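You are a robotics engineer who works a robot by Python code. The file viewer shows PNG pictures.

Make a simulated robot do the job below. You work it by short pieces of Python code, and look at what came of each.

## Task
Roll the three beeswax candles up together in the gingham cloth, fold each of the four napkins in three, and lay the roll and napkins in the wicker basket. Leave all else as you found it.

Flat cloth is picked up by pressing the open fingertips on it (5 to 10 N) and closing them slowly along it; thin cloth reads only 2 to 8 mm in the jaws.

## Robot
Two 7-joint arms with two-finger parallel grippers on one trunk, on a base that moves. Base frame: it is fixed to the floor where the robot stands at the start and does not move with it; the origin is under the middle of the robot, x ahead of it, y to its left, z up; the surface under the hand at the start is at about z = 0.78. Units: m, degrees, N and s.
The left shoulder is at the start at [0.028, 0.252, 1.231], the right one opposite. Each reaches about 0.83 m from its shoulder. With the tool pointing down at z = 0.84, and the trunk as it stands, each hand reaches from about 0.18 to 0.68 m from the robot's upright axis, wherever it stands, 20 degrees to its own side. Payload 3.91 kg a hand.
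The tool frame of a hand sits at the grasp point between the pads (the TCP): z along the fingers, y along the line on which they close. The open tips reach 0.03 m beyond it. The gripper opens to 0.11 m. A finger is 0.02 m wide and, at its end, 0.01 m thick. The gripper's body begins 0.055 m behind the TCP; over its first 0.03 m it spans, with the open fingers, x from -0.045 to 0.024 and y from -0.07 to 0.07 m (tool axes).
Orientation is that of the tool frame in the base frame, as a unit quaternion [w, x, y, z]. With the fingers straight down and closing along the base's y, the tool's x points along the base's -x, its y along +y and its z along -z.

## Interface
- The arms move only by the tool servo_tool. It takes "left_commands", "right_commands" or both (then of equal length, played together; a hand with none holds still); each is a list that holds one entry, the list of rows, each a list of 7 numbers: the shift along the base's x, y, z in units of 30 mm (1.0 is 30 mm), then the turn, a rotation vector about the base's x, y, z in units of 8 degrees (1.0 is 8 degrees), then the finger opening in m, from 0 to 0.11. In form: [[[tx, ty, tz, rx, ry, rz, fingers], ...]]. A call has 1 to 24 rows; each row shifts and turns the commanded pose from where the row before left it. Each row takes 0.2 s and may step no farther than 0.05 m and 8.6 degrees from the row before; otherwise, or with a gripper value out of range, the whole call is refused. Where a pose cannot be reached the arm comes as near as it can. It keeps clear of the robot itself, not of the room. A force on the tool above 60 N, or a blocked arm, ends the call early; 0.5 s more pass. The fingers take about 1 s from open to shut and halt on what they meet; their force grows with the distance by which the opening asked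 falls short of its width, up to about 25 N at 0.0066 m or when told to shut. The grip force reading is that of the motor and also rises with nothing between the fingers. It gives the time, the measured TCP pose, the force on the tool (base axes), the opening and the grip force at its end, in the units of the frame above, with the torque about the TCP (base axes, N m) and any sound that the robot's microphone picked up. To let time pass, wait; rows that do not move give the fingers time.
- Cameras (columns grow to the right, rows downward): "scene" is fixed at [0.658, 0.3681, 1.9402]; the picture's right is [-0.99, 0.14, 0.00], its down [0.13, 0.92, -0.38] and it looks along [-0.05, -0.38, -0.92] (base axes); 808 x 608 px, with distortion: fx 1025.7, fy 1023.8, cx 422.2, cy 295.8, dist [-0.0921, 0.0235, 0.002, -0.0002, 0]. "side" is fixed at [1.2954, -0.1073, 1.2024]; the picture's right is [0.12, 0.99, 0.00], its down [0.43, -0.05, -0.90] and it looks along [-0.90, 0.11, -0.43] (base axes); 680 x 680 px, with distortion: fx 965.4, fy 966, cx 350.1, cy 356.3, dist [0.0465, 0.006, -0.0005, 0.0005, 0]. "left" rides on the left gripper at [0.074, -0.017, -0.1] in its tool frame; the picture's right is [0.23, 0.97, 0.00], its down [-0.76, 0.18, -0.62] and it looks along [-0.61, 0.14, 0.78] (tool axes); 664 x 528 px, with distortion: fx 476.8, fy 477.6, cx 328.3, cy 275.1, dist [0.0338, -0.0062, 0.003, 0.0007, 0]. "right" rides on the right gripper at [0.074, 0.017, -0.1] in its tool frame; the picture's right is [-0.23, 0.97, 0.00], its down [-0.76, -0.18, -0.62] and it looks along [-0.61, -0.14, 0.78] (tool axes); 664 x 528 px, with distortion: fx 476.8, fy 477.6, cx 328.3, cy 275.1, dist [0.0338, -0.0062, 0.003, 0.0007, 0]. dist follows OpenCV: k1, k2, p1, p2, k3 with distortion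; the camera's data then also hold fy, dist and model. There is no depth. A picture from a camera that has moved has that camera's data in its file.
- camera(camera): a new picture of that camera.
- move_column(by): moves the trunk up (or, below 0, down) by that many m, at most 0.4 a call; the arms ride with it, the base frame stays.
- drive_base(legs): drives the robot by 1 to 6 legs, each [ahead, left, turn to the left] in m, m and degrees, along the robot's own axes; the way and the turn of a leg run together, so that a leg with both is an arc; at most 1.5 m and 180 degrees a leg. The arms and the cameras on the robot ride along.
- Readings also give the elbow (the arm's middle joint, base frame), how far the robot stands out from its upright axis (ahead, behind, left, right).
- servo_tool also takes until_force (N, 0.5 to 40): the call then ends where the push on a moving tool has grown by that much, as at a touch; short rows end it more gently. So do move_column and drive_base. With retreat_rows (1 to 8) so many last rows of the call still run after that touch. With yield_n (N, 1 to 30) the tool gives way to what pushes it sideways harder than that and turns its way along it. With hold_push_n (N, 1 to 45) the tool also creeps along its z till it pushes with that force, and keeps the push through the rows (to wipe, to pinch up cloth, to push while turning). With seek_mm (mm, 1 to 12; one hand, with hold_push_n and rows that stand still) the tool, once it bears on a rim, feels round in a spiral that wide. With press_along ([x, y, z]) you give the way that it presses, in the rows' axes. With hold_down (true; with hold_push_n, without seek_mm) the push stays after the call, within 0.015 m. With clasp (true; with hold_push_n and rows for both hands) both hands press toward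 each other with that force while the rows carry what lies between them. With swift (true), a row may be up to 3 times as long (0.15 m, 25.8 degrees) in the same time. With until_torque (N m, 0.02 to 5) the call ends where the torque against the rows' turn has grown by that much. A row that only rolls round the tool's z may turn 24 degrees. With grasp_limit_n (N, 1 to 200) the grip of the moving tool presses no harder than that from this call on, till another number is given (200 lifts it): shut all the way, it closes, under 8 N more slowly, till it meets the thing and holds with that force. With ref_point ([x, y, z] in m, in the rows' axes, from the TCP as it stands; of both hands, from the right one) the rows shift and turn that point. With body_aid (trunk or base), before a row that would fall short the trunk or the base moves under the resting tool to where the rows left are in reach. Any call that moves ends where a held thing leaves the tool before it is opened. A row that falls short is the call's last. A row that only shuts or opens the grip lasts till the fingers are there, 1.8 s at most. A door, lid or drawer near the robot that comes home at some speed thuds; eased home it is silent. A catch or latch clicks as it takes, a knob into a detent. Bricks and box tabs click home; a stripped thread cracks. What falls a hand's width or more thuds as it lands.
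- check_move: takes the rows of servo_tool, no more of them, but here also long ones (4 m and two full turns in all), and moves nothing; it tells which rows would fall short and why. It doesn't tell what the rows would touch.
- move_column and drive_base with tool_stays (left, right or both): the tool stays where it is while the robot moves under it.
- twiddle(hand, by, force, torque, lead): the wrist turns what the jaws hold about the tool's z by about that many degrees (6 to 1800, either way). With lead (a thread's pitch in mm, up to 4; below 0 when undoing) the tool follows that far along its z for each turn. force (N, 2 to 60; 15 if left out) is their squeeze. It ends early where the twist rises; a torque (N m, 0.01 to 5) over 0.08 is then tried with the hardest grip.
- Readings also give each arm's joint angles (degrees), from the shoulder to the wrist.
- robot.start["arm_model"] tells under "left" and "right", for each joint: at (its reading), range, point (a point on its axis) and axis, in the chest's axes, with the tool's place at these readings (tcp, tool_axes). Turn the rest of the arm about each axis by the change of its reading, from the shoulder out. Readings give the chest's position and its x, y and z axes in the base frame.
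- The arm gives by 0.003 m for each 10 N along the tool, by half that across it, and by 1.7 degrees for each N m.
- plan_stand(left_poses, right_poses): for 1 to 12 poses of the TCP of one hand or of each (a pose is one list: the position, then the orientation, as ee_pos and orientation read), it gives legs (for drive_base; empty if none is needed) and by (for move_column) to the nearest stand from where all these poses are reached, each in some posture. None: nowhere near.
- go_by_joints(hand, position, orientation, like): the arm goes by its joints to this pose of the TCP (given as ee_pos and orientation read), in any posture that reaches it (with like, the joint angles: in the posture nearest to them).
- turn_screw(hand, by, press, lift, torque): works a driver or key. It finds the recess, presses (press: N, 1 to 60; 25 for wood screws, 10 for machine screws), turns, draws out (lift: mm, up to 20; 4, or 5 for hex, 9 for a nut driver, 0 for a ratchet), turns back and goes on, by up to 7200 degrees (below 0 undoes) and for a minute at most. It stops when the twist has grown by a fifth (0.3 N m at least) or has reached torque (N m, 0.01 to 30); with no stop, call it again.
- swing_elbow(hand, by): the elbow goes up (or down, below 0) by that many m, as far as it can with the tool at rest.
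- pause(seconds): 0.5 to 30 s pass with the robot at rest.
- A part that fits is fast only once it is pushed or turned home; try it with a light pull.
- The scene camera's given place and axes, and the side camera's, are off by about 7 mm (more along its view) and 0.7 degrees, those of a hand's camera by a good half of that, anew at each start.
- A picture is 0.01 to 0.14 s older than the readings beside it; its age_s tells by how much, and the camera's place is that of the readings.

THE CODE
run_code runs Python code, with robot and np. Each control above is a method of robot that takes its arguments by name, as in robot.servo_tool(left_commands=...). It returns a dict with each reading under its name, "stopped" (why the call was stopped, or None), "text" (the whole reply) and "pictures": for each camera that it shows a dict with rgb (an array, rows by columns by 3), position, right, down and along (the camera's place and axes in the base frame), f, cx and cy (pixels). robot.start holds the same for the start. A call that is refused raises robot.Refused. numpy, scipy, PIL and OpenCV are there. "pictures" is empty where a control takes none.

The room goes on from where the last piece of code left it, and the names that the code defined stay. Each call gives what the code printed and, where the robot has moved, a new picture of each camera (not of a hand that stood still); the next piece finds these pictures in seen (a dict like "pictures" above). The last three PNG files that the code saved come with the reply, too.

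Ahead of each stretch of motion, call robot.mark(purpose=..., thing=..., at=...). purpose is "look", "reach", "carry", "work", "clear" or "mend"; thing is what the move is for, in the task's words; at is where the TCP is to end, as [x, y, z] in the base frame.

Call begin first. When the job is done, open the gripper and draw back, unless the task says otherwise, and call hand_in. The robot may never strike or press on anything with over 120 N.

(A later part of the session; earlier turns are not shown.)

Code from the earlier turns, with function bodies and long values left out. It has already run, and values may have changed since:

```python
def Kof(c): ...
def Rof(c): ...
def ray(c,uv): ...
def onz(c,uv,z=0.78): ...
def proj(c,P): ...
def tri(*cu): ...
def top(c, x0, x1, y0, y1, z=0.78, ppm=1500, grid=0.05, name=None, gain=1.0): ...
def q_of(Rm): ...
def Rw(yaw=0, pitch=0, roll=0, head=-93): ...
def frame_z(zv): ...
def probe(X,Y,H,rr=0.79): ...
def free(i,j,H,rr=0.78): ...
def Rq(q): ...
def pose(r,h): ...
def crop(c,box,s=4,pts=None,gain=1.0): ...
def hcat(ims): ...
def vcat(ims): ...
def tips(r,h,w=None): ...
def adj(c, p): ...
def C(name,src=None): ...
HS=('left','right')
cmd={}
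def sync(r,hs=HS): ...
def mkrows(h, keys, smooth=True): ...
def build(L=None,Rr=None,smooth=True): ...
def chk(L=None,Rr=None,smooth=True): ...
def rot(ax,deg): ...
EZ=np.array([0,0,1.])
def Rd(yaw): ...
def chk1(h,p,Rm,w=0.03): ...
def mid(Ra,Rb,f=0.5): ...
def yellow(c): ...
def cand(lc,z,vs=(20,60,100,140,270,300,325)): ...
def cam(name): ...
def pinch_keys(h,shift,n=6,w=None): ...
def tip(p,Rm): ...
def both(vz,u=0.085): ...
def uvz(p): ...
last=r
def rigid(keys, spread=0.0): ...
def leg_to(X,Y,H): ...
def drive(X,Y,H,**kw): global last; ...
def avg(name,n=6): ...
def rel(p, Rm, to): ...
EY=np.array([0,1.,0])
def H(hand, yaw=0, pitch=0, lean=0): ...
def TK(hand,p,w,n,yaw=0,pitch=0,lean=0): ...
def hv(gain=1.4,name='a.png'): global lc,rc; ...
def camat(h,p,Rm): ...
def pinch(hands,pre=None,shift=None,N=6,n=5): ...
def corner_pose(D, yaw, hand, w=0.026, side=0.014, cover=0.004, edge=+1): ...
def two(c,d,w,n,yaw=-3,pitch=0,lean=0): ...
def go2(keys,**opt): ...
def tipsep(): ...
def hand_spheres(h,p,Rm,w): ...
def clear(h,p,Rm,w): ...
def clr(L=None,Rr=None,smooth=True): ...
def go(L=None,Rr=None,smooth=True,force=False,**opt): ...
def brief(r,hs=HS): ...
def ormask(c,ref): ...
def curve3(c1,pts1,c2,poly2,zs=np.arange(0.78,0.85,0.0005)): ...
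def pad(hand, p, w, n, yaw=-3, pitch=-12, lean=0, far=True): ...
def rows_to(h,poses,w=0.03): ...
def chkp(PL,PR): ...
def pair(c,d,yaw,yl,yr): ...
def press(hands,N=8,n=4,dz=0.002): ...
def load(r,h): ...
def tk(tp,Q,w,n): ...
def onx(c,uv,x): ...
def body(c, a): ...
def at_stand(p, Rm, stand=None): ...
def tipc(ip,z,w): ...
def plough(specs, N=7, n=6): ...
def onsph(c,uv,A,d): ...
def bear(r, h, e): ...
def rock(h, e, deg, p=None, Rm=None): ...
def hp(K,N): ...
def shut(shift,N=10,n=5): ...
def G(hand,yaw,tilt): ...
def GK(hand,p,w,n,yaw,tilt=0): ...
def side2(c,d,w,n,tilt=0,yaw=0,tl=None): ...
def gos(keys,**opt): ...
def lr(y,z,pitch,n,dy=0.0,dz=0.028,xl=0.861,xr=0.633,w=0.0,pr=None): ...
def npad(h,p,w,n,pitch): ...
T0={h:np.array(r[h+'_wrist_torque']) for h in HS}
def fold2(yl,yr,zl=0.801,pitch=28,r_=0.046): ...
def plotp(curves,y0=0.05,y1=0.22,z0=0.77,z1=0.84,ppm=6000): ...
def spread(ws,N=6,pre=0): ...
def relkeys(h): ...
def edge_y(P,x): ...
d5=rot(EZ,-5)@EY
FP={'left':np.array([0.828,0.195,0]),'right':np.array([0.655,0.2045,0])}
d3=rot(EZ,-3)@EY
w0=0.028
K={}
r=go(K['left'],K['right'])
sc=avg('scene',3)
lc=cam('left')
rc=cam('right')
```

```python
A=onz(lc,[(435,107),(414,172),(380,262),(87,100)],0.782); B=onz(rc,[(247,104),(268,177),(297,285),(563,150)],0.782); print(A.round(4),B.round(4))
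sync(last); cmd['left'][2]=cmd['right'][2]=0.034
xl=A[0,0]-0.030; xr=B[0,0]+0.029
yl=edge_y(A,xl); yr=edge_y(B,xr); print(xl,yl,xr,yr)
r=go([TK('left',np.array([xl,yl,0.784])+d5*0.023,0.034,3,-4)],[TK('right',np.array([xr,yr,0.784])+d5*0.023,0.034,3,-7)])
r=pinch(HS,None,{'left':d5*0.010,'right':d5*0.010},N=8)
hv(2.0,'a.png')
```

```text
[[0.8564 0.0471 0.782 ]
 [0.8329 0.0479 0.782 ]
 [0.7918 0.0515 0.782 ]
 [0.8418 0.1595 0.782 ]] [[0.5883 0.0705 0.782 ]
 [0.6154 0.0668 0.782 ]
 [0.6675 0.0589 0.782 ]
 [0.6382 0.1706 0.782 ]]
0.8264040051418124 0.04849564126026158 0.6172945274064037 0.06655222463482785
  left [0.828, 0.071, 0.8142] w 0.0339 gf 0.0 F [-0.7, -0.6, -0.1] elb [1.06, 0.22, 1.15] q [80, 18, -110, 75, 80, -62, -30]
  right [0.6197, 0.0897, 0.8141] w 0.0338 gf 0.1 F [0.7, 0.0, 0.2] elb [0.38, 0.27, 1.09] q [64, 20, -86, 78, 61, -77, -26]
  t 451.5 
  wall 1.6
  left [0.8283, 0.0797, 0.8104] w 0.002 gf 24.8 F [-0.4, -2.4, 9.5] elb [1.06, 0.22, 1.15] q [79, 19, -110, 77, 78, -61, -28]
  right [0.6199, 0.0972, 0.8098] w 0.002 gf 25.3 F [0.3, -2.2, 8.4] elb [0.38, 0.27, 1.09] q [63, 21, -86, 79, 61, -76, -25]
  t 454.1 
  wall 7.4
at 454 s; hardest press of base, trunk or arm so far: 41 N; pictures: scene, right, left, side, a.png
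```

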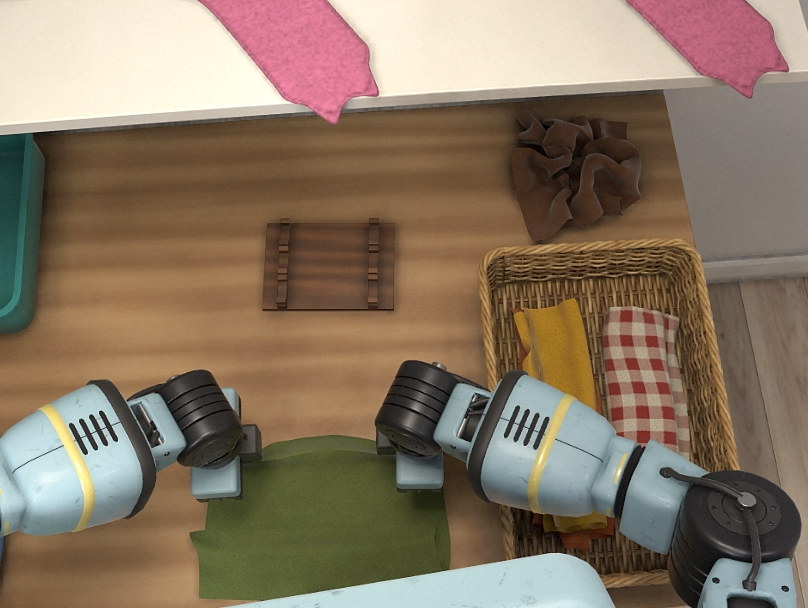

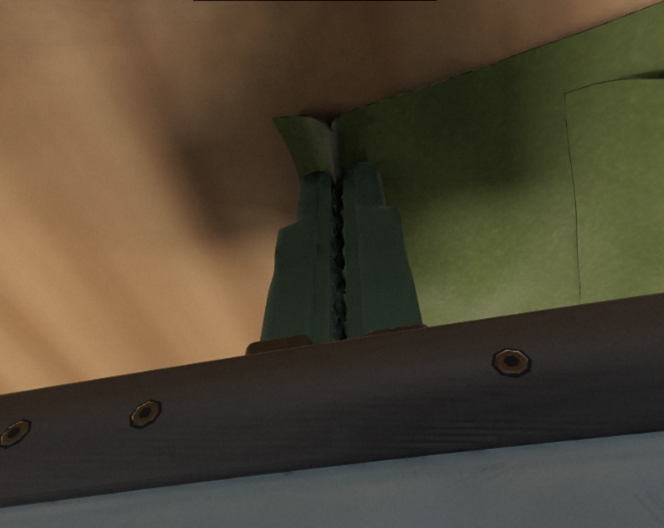

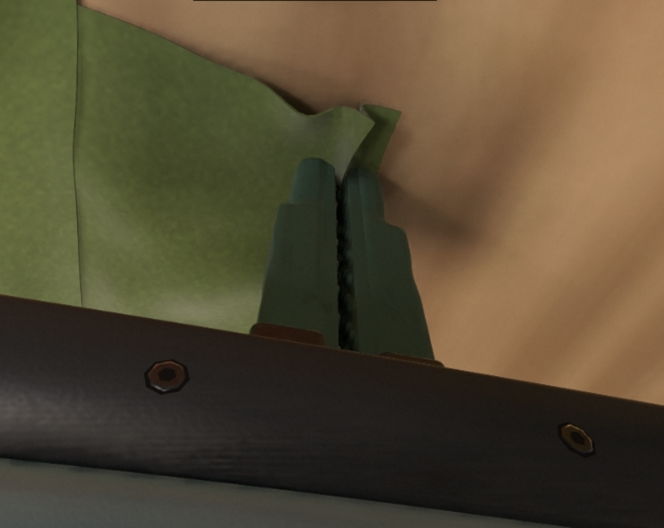

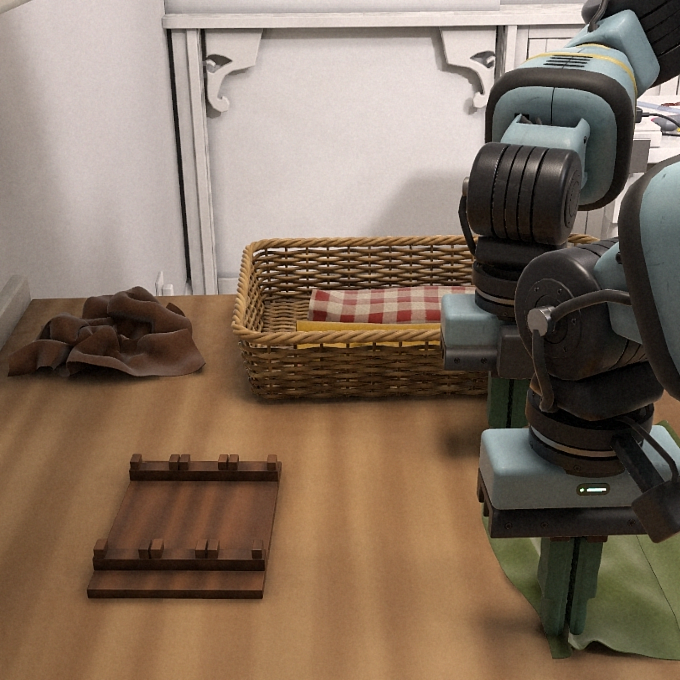

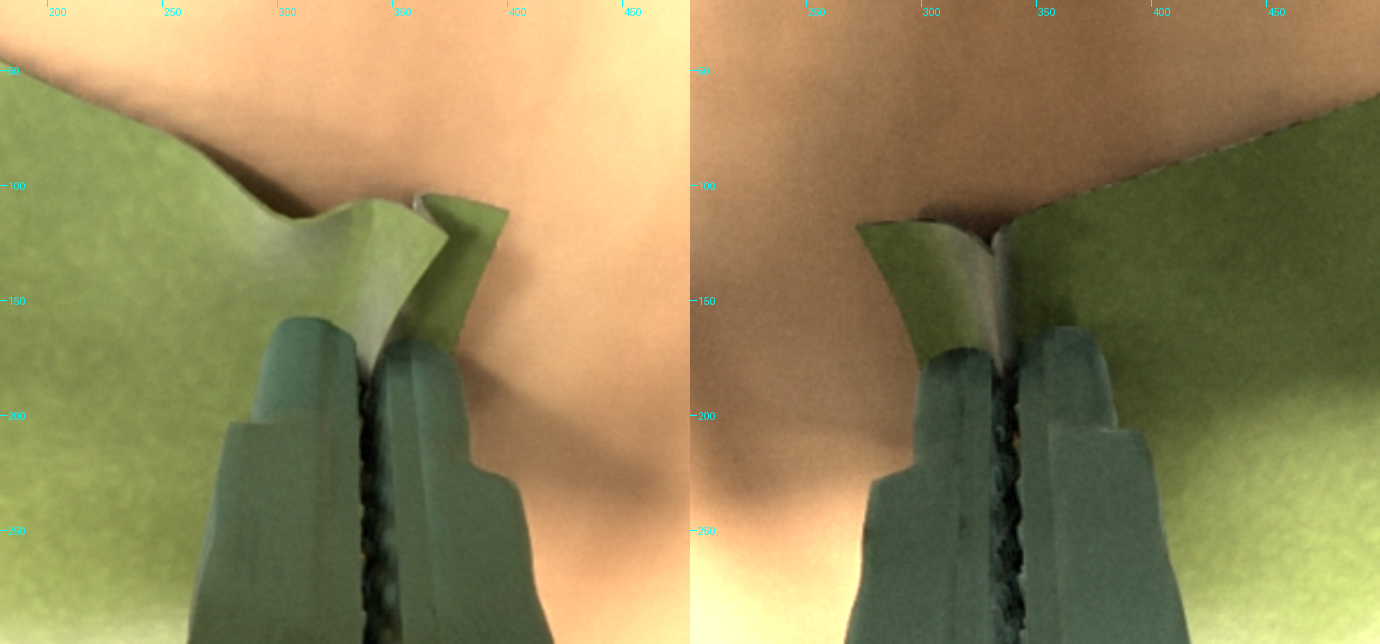

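```python
def fold2d(yl,yr,yaw=-5,zl=0.801,pitch=28,r_=0.046,sp=0.0005,dx=0.0):
    K={}
    for h,y1 in (('left',yl),('right',yr)):
        t=tipsep()[0][0 if h=='left' else 1]; y0=t[1]; s=sp if h=='left' else -sp
        K[h]=[TK(h,[t[0]+s*min(1,f*3)+f*(dx-(y1-y0)*np.tan(np.radians(yaw))),y0+f*(y1-y0),z],0.0,2,yaw,pt) for f,z,pt in ((0.05,0.800,2),(0.27,0.783+r_*0.87,9),(0.56,0.783+r_,16),(0.84,0.783+r_*0.78,23),(1.0,zl,pitch))]
    return K['left'],K['right']
robot.mark(purpose='work',thing='green napkin',at=[0.84,0.198,0.827])
L,Rr=fold2d(0.184,0.203,-5,0.801,28,0.049,0.0007,0.003)
r=go(L,Rr)
sd=cam('side'); sc=avg('scene',3); lc=cam('left'); rc=cam('right')
hcat([crop(lc,(100,0,500,330),2,None,2.0),crop(rc,(164,0,564,330),2,None,2.0)]).save('b.png')
hcat([top(sc,0.55,1.0,0.05,0.3,0.785,2000,gain=1.7),crop(sd,(480,400,680,680),3.2,None,1.5)]).save('a.png')
```

```text
off left [ 0.7  1.9 -0.5] 0.6
  off right [-0.5  2.8 -1.3] 0.2
  left [0.8429, 0.1999, 0.827] w 0.002 gf 25.0 F [-0.1, -0.7, -0.6] elb [1.12, 0.25, 1.14] q [75, 30, -120, 118, 22, -73, 19]
  right [0.6324, 0.2198, 0.8262] w 0.002 gf 25.1 F [0.6, -0.1, 0.6] elb [0.34, 0.32, 1.06] q [56, 29, -100, 117, 17, -87, 10]
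  t 456.7 
  wall 9.0
at 457 s; hardest press of base, trunk or arm so far: 41 N; pictures: scene, right, left, side, b.png, a.png
```

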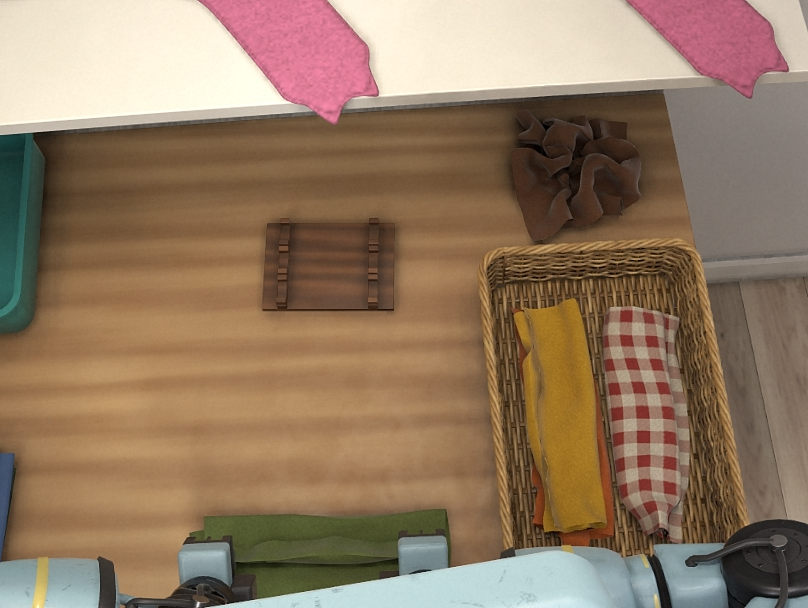

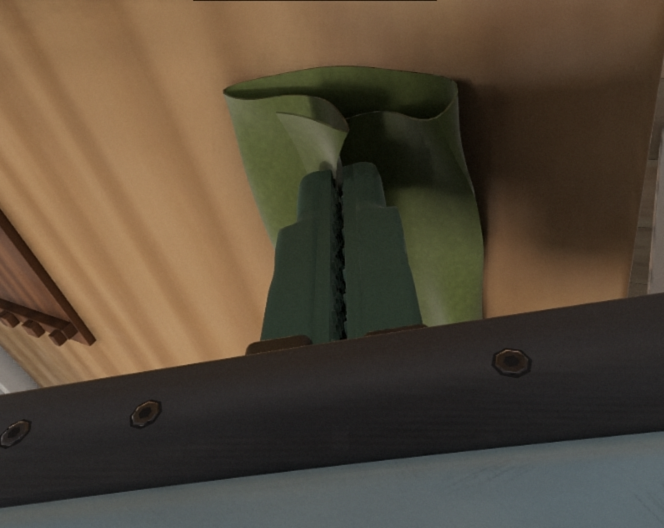

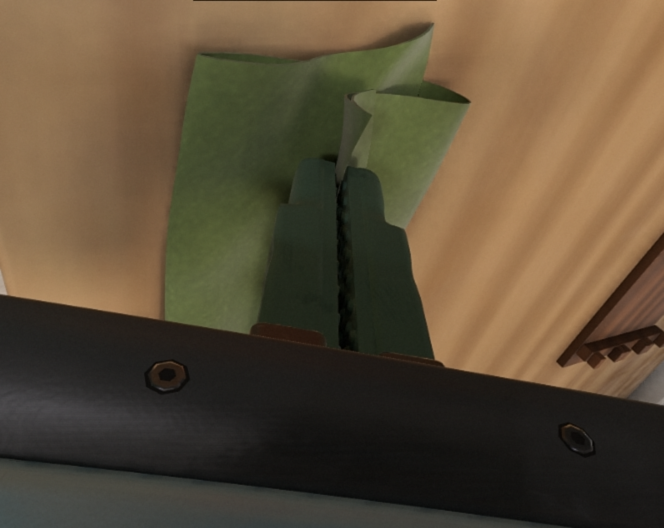

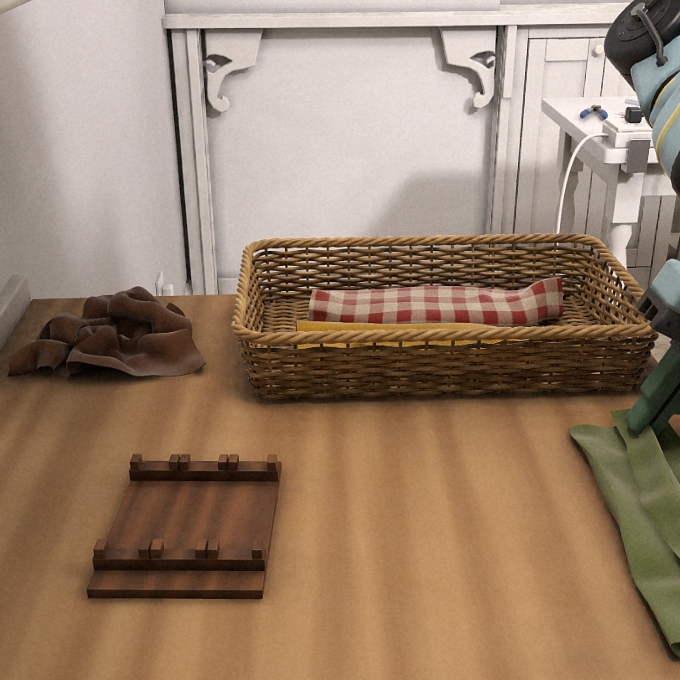

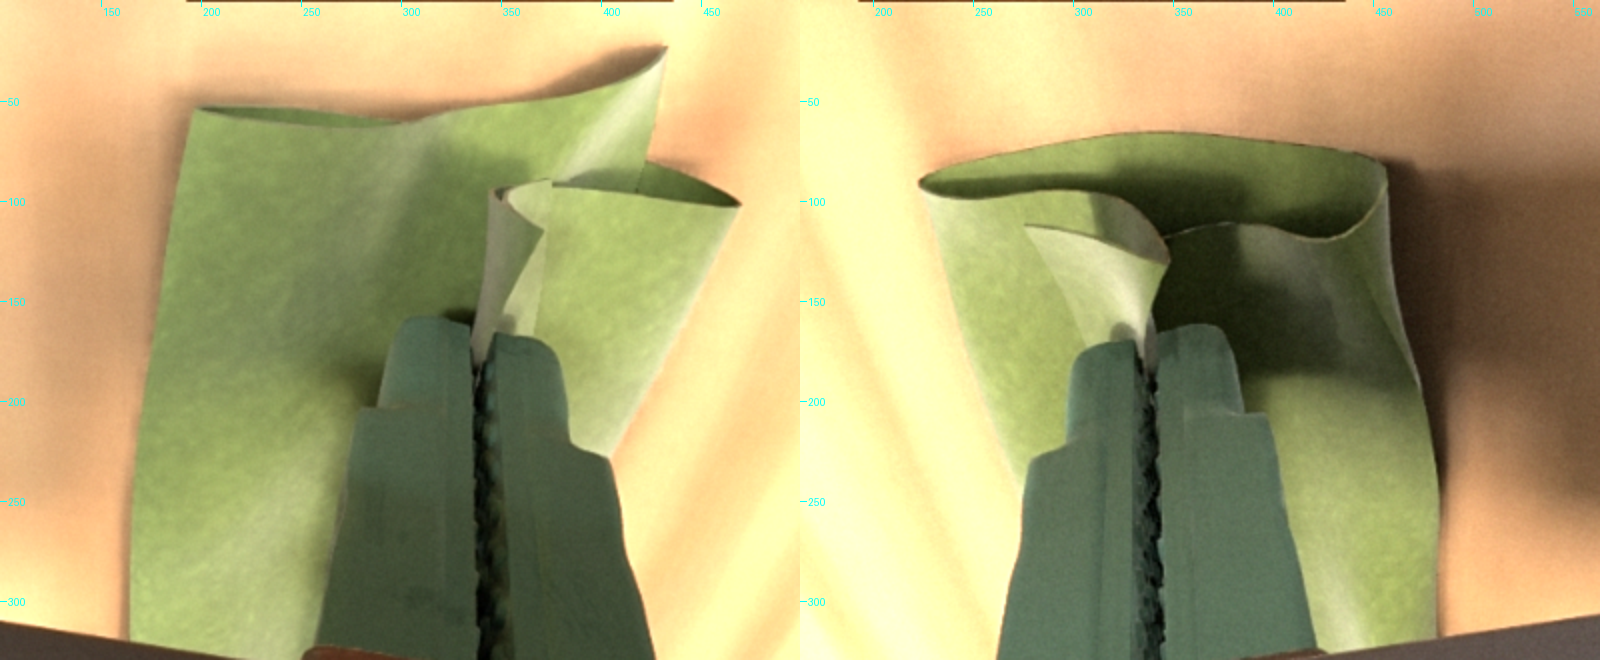

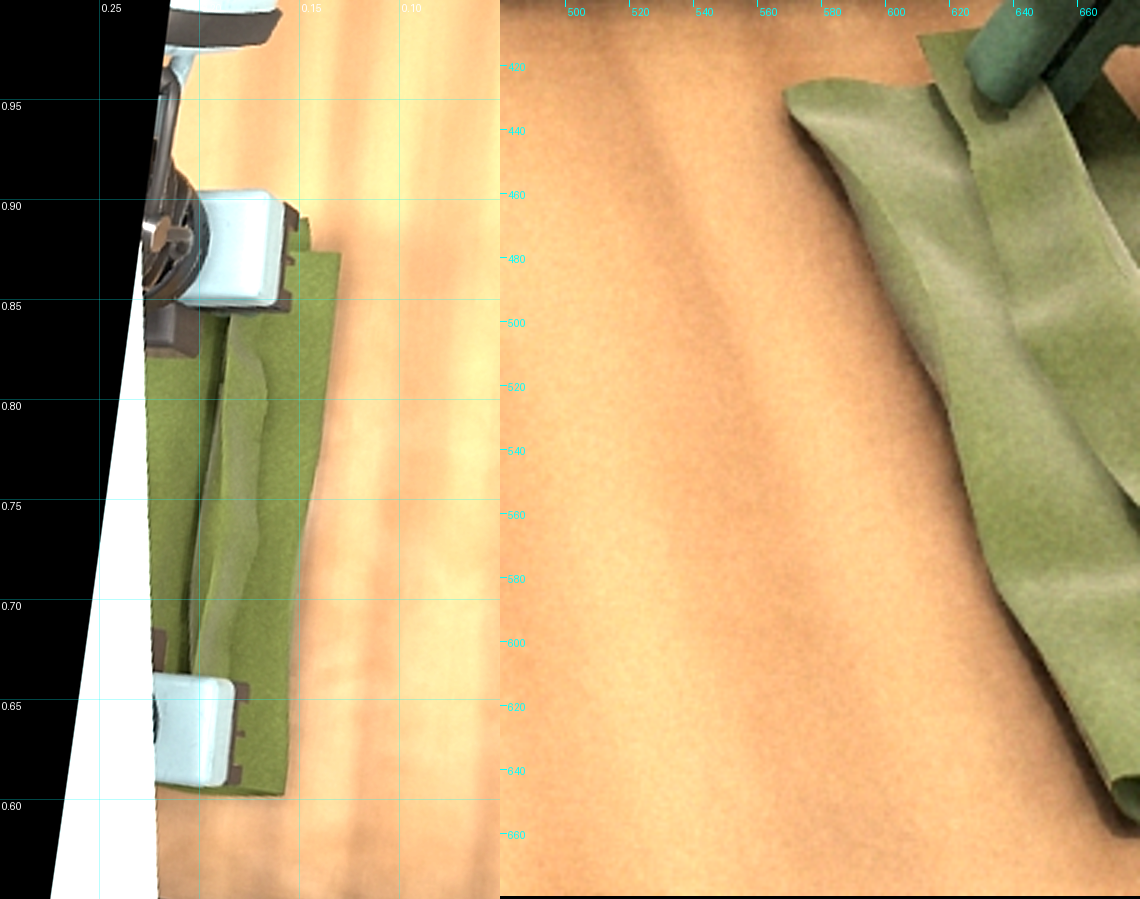

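```python
robot.mark(purpose='work',thing='green napkin',at=[0.825,0.157,0.812])
K={}
for h,c in (('left',[0.826,0.157]),('right',[0.658,0.177])):
    p,Rm,_=cmd[h]; t=p+0.03*Rm[:,2]
    K[h]=[TK(h,t+np.array([0,-0.005,0.003]),0.013,2,-5,27),TK(h,t+np.array([0,0.0,0.016]),0.013,2,-5,18),TK(h,[c[0],c[1],0.814],0.013,3,-6,-1)]
r=go(K['left'],K['right'])
sd=cam('side'); sc=avg('scene',3); lc=cam('left'); rc=cam('right')
hcat([crop(lc,(100,0,500,330),2,None,2.0),crop(rc,(164,0,564,330),2,None,2.0)]).save('b.png')
hcat([top(sc,0.55,1.0,0.05,0.3,0.785,2000,gain=1.7),crop(sd,(480,400,680,680),3.2,None,1.5)]).save('a.png')
```

```text
off left [ 0.6  2.3 -0.3] 0.6
  off right [ 0.3  3.  -1.4] 0.5
  left [0.8265, 0.1588, 0.8437] w 0.0126 gf 0.0 F [-0.5, -0.6, -0.2] elb [1.09, 0.22, 1.18] q [83, 25, -114, 99, 73, -64, -15]
  right [0.6582, 0.1795, 0.8426] w 0.0126 gf 0.1 F [0.8, 0.2, 0.1] elb [0.37, 0.28, 1.08] q [62, 23, -87, 98, 58, -85, -10]
  t 458.7 
  wall 5.2
at 459 s; hardest press of base, trunk or arm so far: 41 N; pictures: scene, right, left, side, b.png, a.png
```

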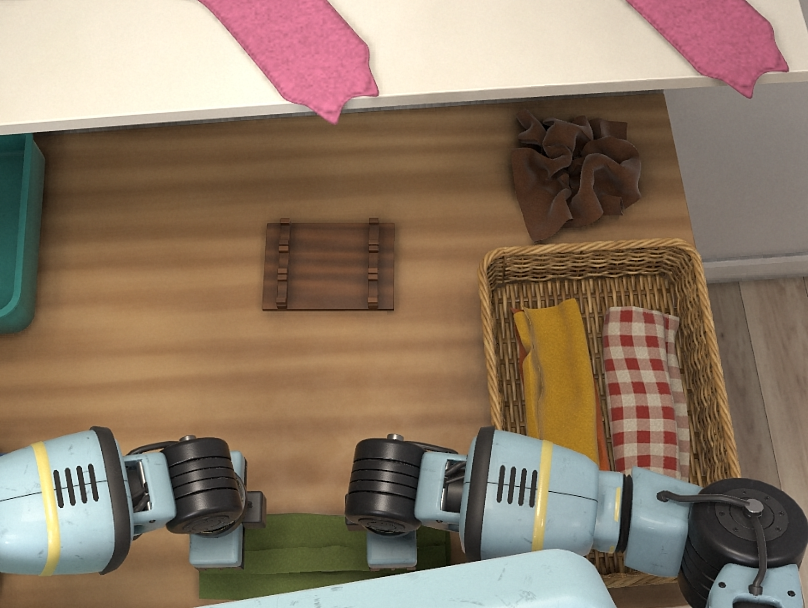

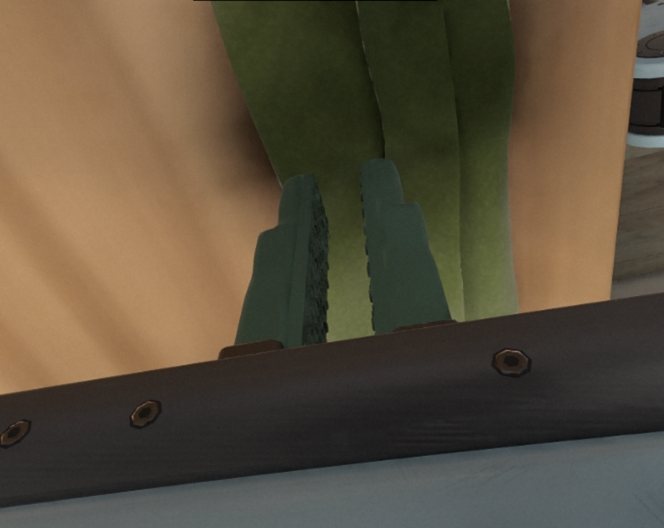

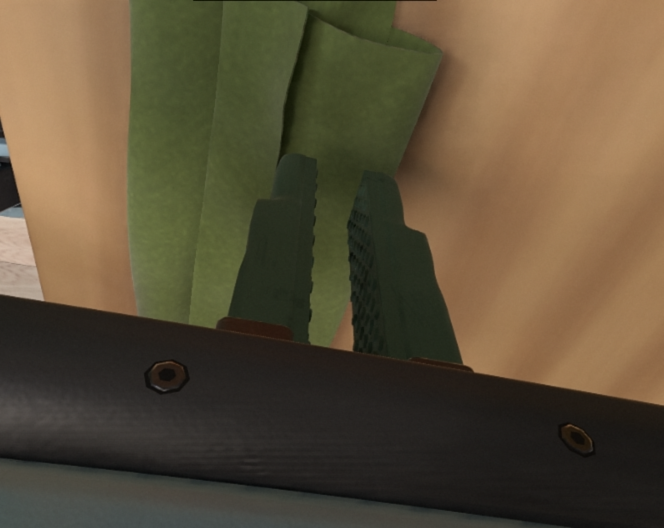

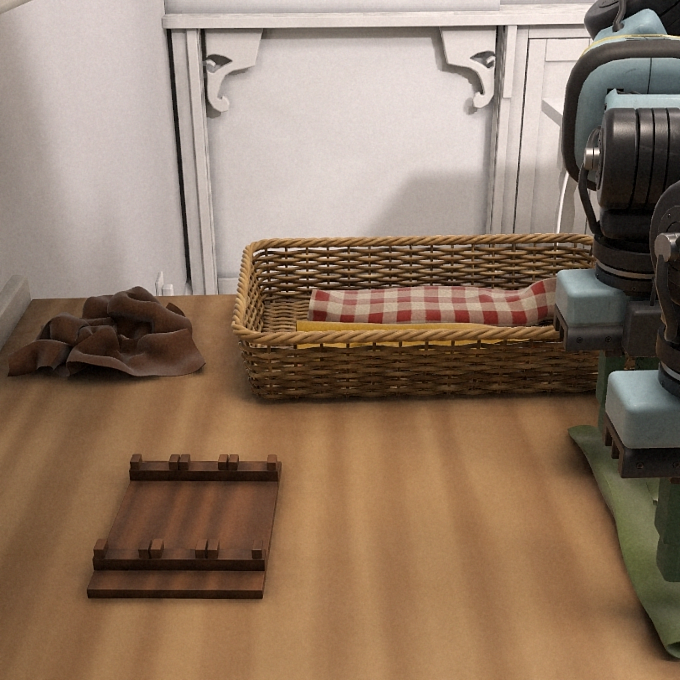

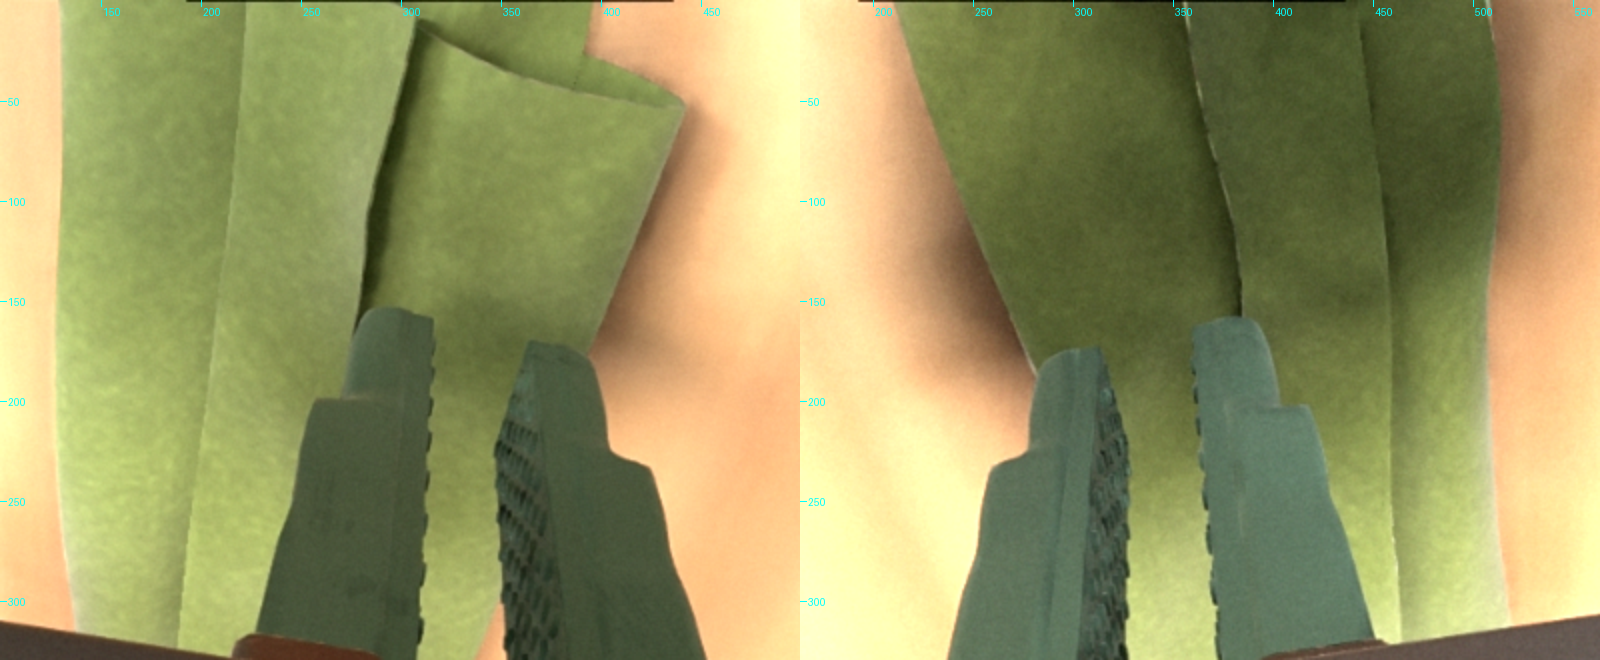

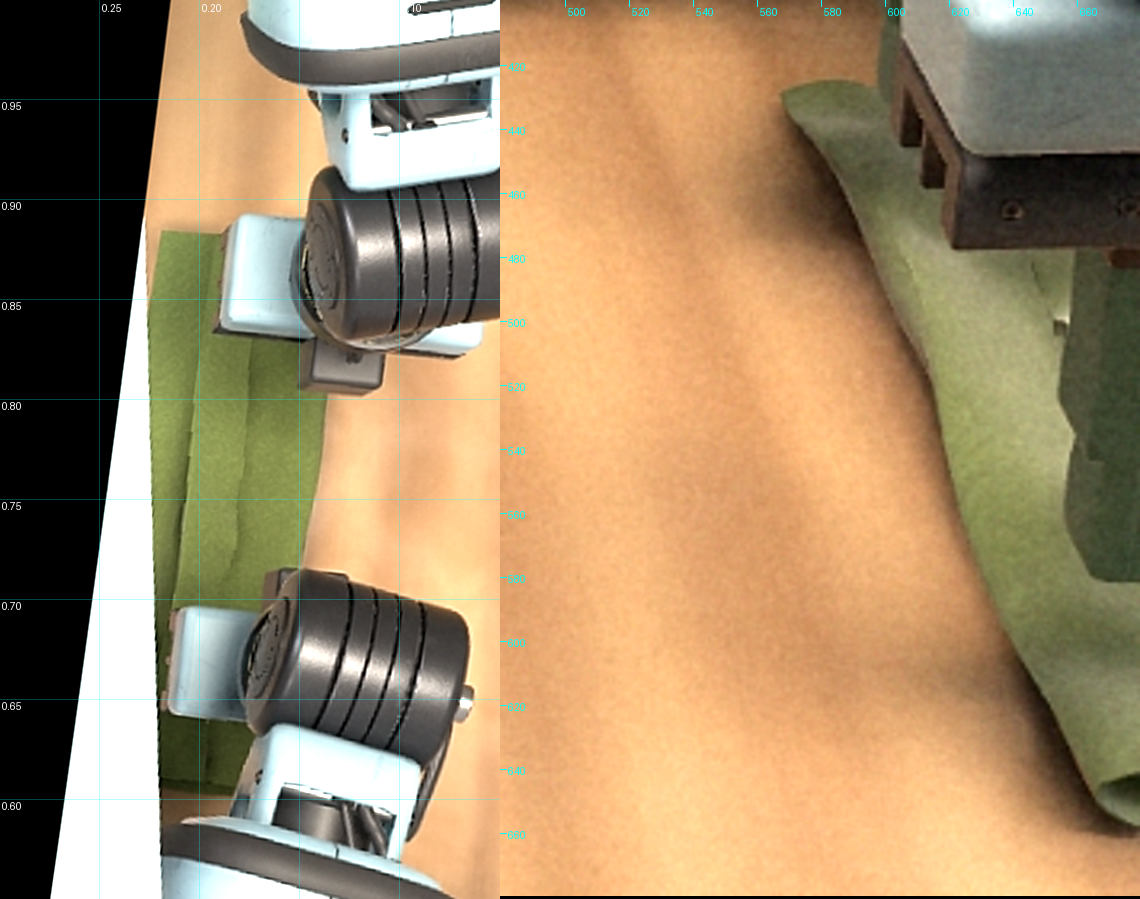

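```python
print(onz(lc,[(280,150),(397,170),(210,150),(127,150)],0.790).round(4)); print(onz(rc,[(384,150),(275,170),(459,150),(508,150)],0.790).round(4))
```

```text
[[0.8279 0.1779 0.79  ]
 [0.826  0.1376 0.79  ]
 [0.8248 0.2012 0.79  ]
 [0.821  0.229  0.79  ]]
[[0.6577 0.1958 0.79  ]
 [0.6521 0.1575 0.79  ]
 [0.6664 0.2203 0.79  ]
 [0.672  0.2363 0.79  ]]
at 459 s; hardest press of base, trunk or arm so far: 41 N; pictures: none, as the robot has not moved
```

```python
sync(last); cmd['left'][2]=cmd['right'][2]=0.013
PP={'left':([0.826,0.1535],-6),'right':([0.658,0.1715],-6)}
r=go(*[[pad(h,[*PP[h][0],0.7855],0.013,3,PP[h][1],-0.8)] for h in HS])
for h in HS: T0[h]=np.array(last[h+'_wrist_torque'])
r=spread([(0.028,-0.7,2),(0.05,-0.5,3),(0.070,-0.4,3)],6,2)
for h in HS: print(h,bear(r,h,EY))
sd=cam('side'); sc=avg('scene',3); lc=cam('left'); rc=cam('right')
hcat([crop(lc,(100,0,560,330),1.7,None,2.0),crop(rc,(104,0,564,330),1.7,None,2.0)]).save('b.png')
hcat([top(sc,0.55,1.0,0.05,0.3,0.785,2000,gain=1.7)]).save('a.png')
```

```text
left [0.8269, 0.1585, 0.8149] w 0.0126 gf 0.0 F [-0.8, -0.5, 0.1] elb [1.09, 0.22, 1.16] q [80, 24, -114, 95, 71, -62, -15]
  right [0.6586, 0.1778, 0.816] w 0.0126 gf 0.0 F [0.6, 0.1, 0.1] elb [0.38, 0.29, 1.07] q [60, 22, -88, 95, 55, -82, -11]
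  t 460.5 
  wall 3.2
  left [0.829, 0.1854, 0.8111] w 0.07 gf 0.1 F [-1.4, -2.7, 7.1] elb [1.1, 0.23, 1.15] q [79, 26, -115, 100, 67, -62, -10]
  right [0.6628, 0.2037, 0.8107] w 0.07 gf 0.0 F [0.8, -1.5, 6.3] elb [0.37, 0.3, 1.06] q [58, 23, -89, 99, 52, -82, -7]
  t 463.0 
  wall 8.1
left 0.04098591549295775
right -0.015079365079365081
at 463 s; hardest press of base, trunk or arm so far: 41 N; pictures: scene, right, left, side, b.png, a.png
```

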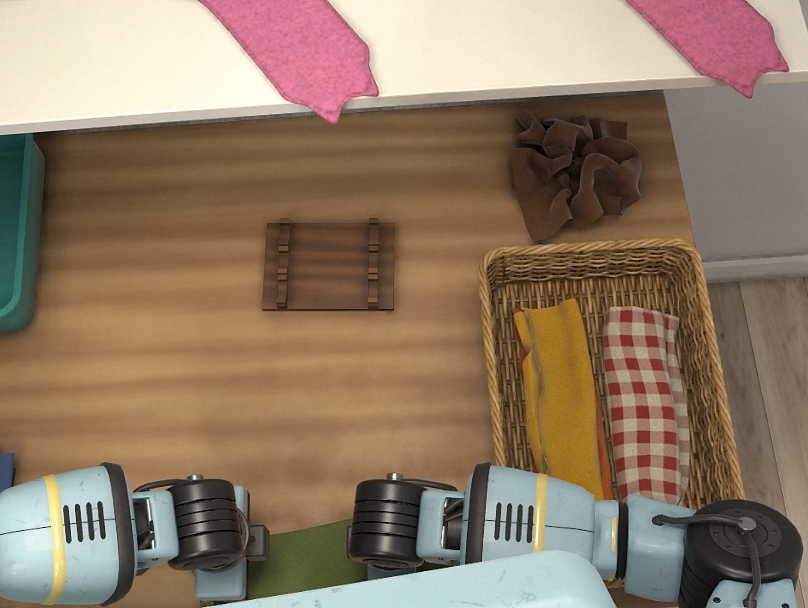

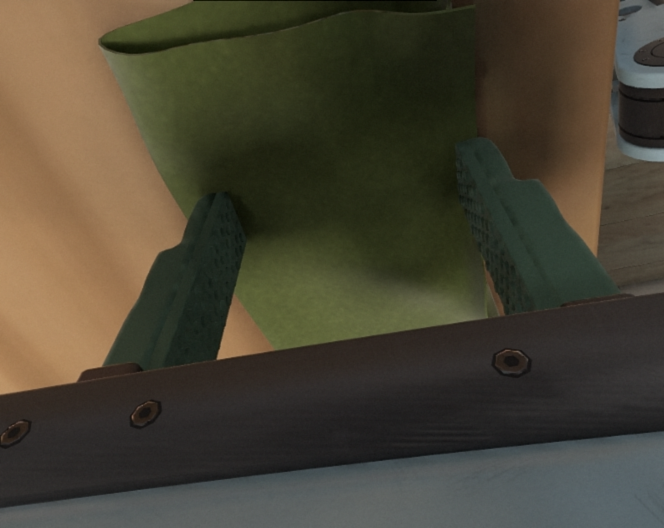

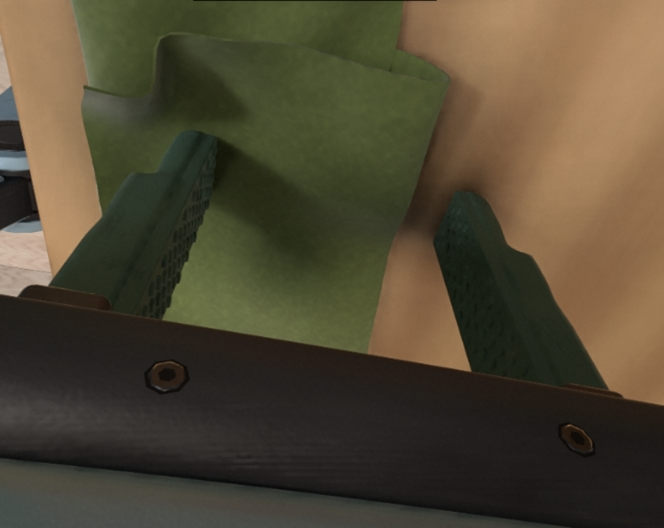

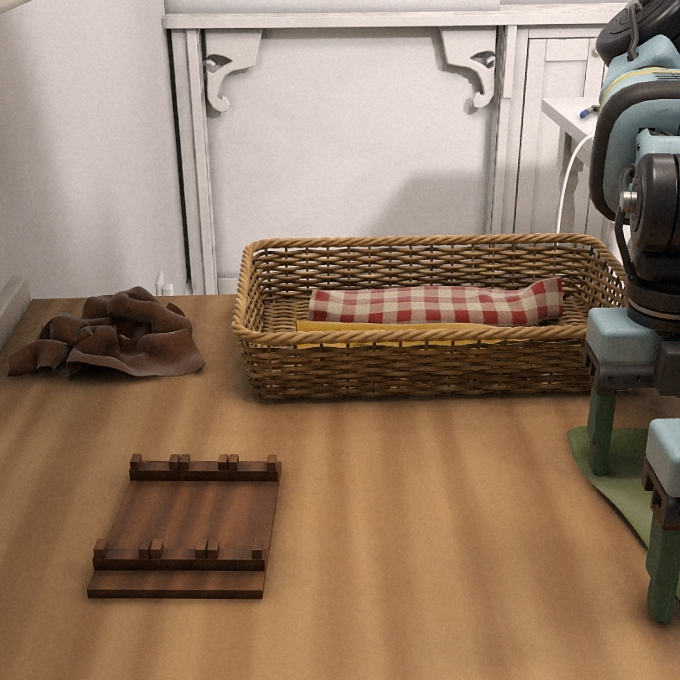

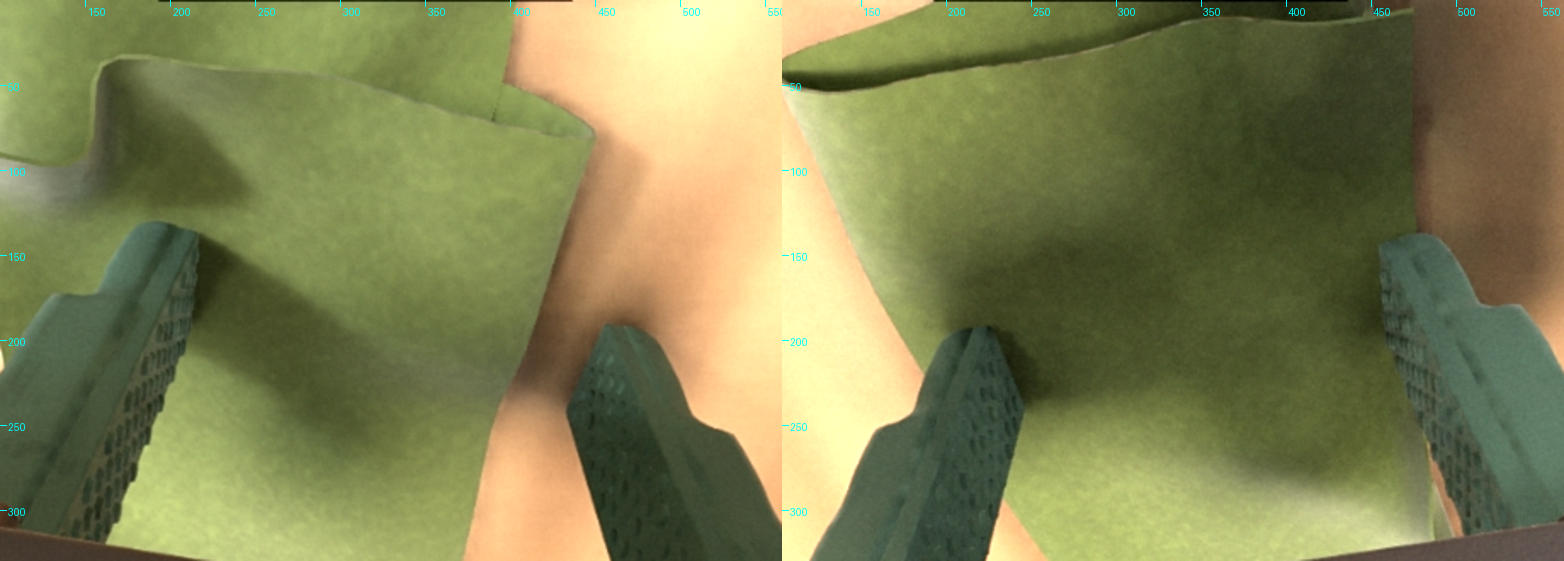

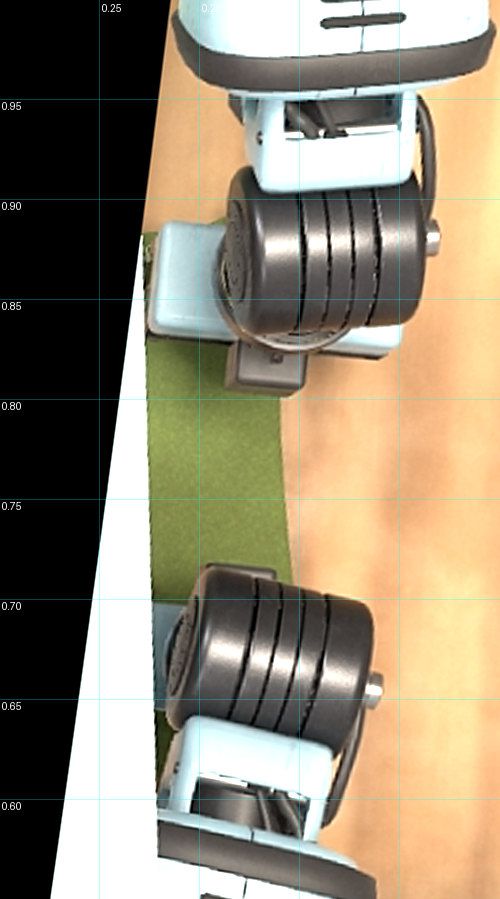

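```python
sync(last); cmd['left'][2]=cmd['right'][2]=0.07
robot.mark(purpose='reach',thing='green napkin',at=[0.82,0.243,0.812])
L=[(cmd['left'][0]+0.016*EZ,None,0.07,2),TK('left',[0.820,0.240,0.818],0.036,4,2,2.3)]
Rr=[(cmd['right'][0]+0.016*EZ,None,0.07,2),TK('right',[0.660,0.232,0.818],0.036,4,2,2.7)]
r=go(L,Rr)
sc=avg('scene',3); lc=cam('left'); rc=cam('right')
hcat([crop(lc,(150,0,610,330),1.7,None,2.0),crop(rc,(54,0,514,330),1.7,None,2.0)]).save('b.png')
```

```text
off left [ 1.3  1.5 -2.1] 0.4
  off right [-0.8  1.6 -2.4] 0.3
  left [0.8213, 0.2427, 0.8459] w 0.0357 gf 0.1 F [-0.5, -0.6, 0.0] elb [1.1, 0.23, 1.16] q [79, 27, -114, 116, 57, -71, 13]
  right [0.6592, 0.235, 0.8456] w 0.0357 gf 0.0 F [0.4, -0.2, -0.1] elb [0.36, 0.3, 1.07] q [59, 26, -90, 111, 50, -87, -7]
  t 464.7 
  wall 2.6
at 465 s; hardest press of base, trunk or arm so far: 41 N; pictures: scene, right, left, side, b.png
```

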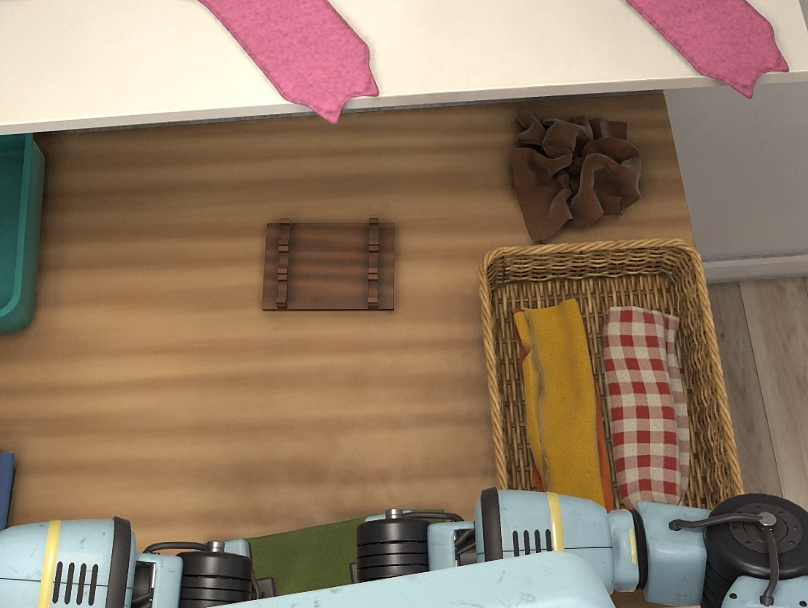

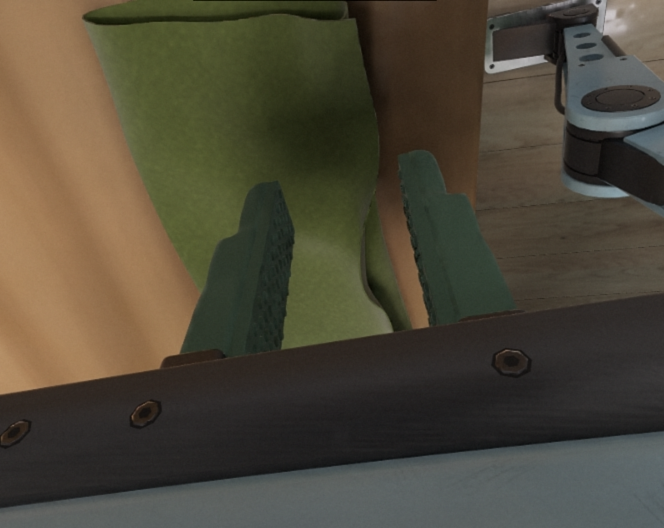

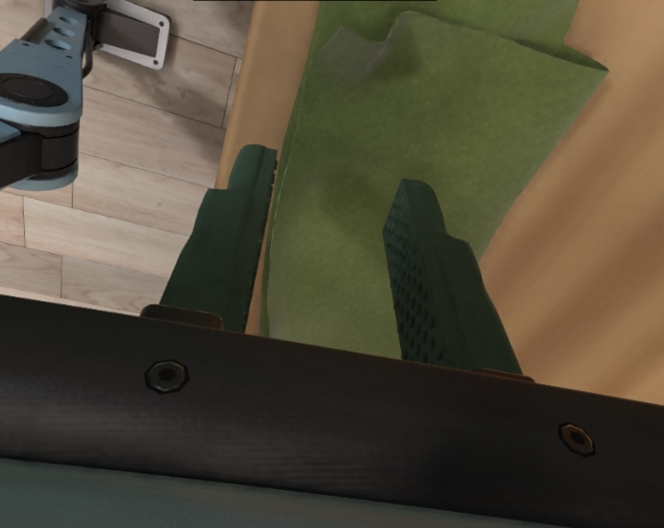

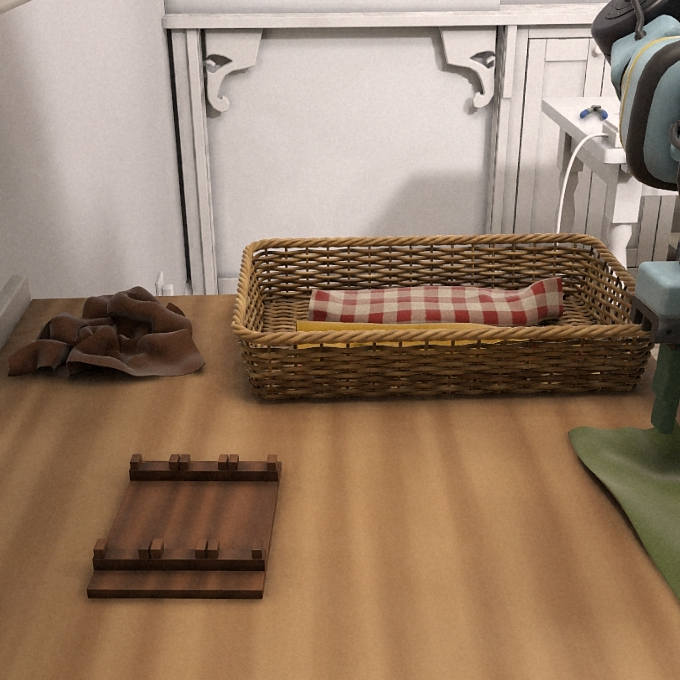

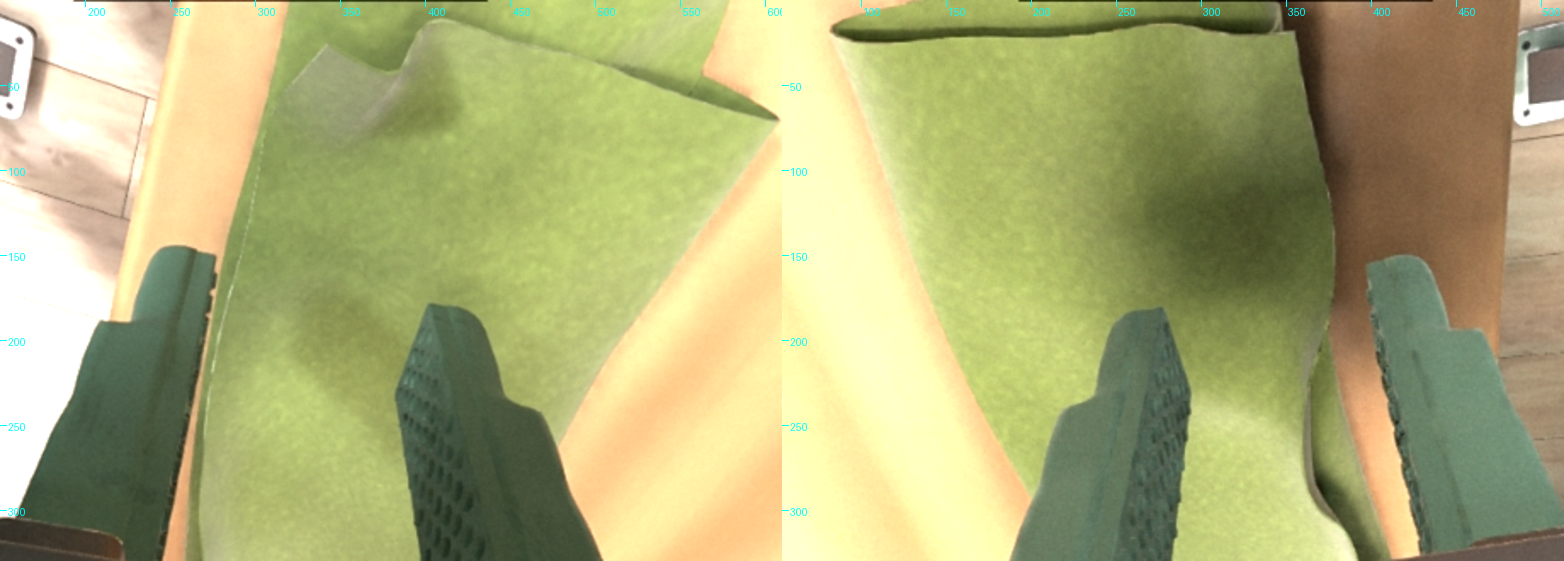

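```python
print(onz(lc,[(318,5),(300,80),(283,140),(268,215),(262,300),(608,70),(540,160)],0.786).round(4), onz(lc,(225,135),0.781)); print(onz(rc,[(355,20),(370,90),(378,140),(375,190),(395,270),(83,17),(130,150)],0.786).round(4),onz(rc,(478,150),0.781))
print(onz(sc,(443,509),0.786),onz(sc,(250,538),0.786),onz(sc,(360,519),0.786))
```

```text
[[0.8636 0.2563 0.786 ]
 [0.8421 0.2565 0.786 ]
 [0.8214 0.2575 0.786 ]
 [0.7908 0.2568 0.786 ]
 [0.7474 0.251  0.786 ]
 [0.8696 0.1629 0.786 ]
 [0.837  0.1671 0.786 ]] [0.81598507 0.27711758 0.781     ]
[[0.6167 0.2441 0.786 ]
 [0.638  0.2458 0.786 ]
 [0.6557 0.2462 0.786 ]
 [0.6752 0.2426 0.786 ]
 [0.7151 0.2461 0.786 ]
 [0.601  0.1617 0.786 ]
 [0.6441 0.1562 0.786 ]] [0.66795337 0.28151359 0.781     ]
[0.60512271 0.15818062 0.786     ] [0.8231092  0.16113949 0.786     ] [0.69887001 0.15653464 0.786     ]
at 465 s; hardest press of base, trunk or arm so far: 41 N; pictures: none, as the robot has not moved
```

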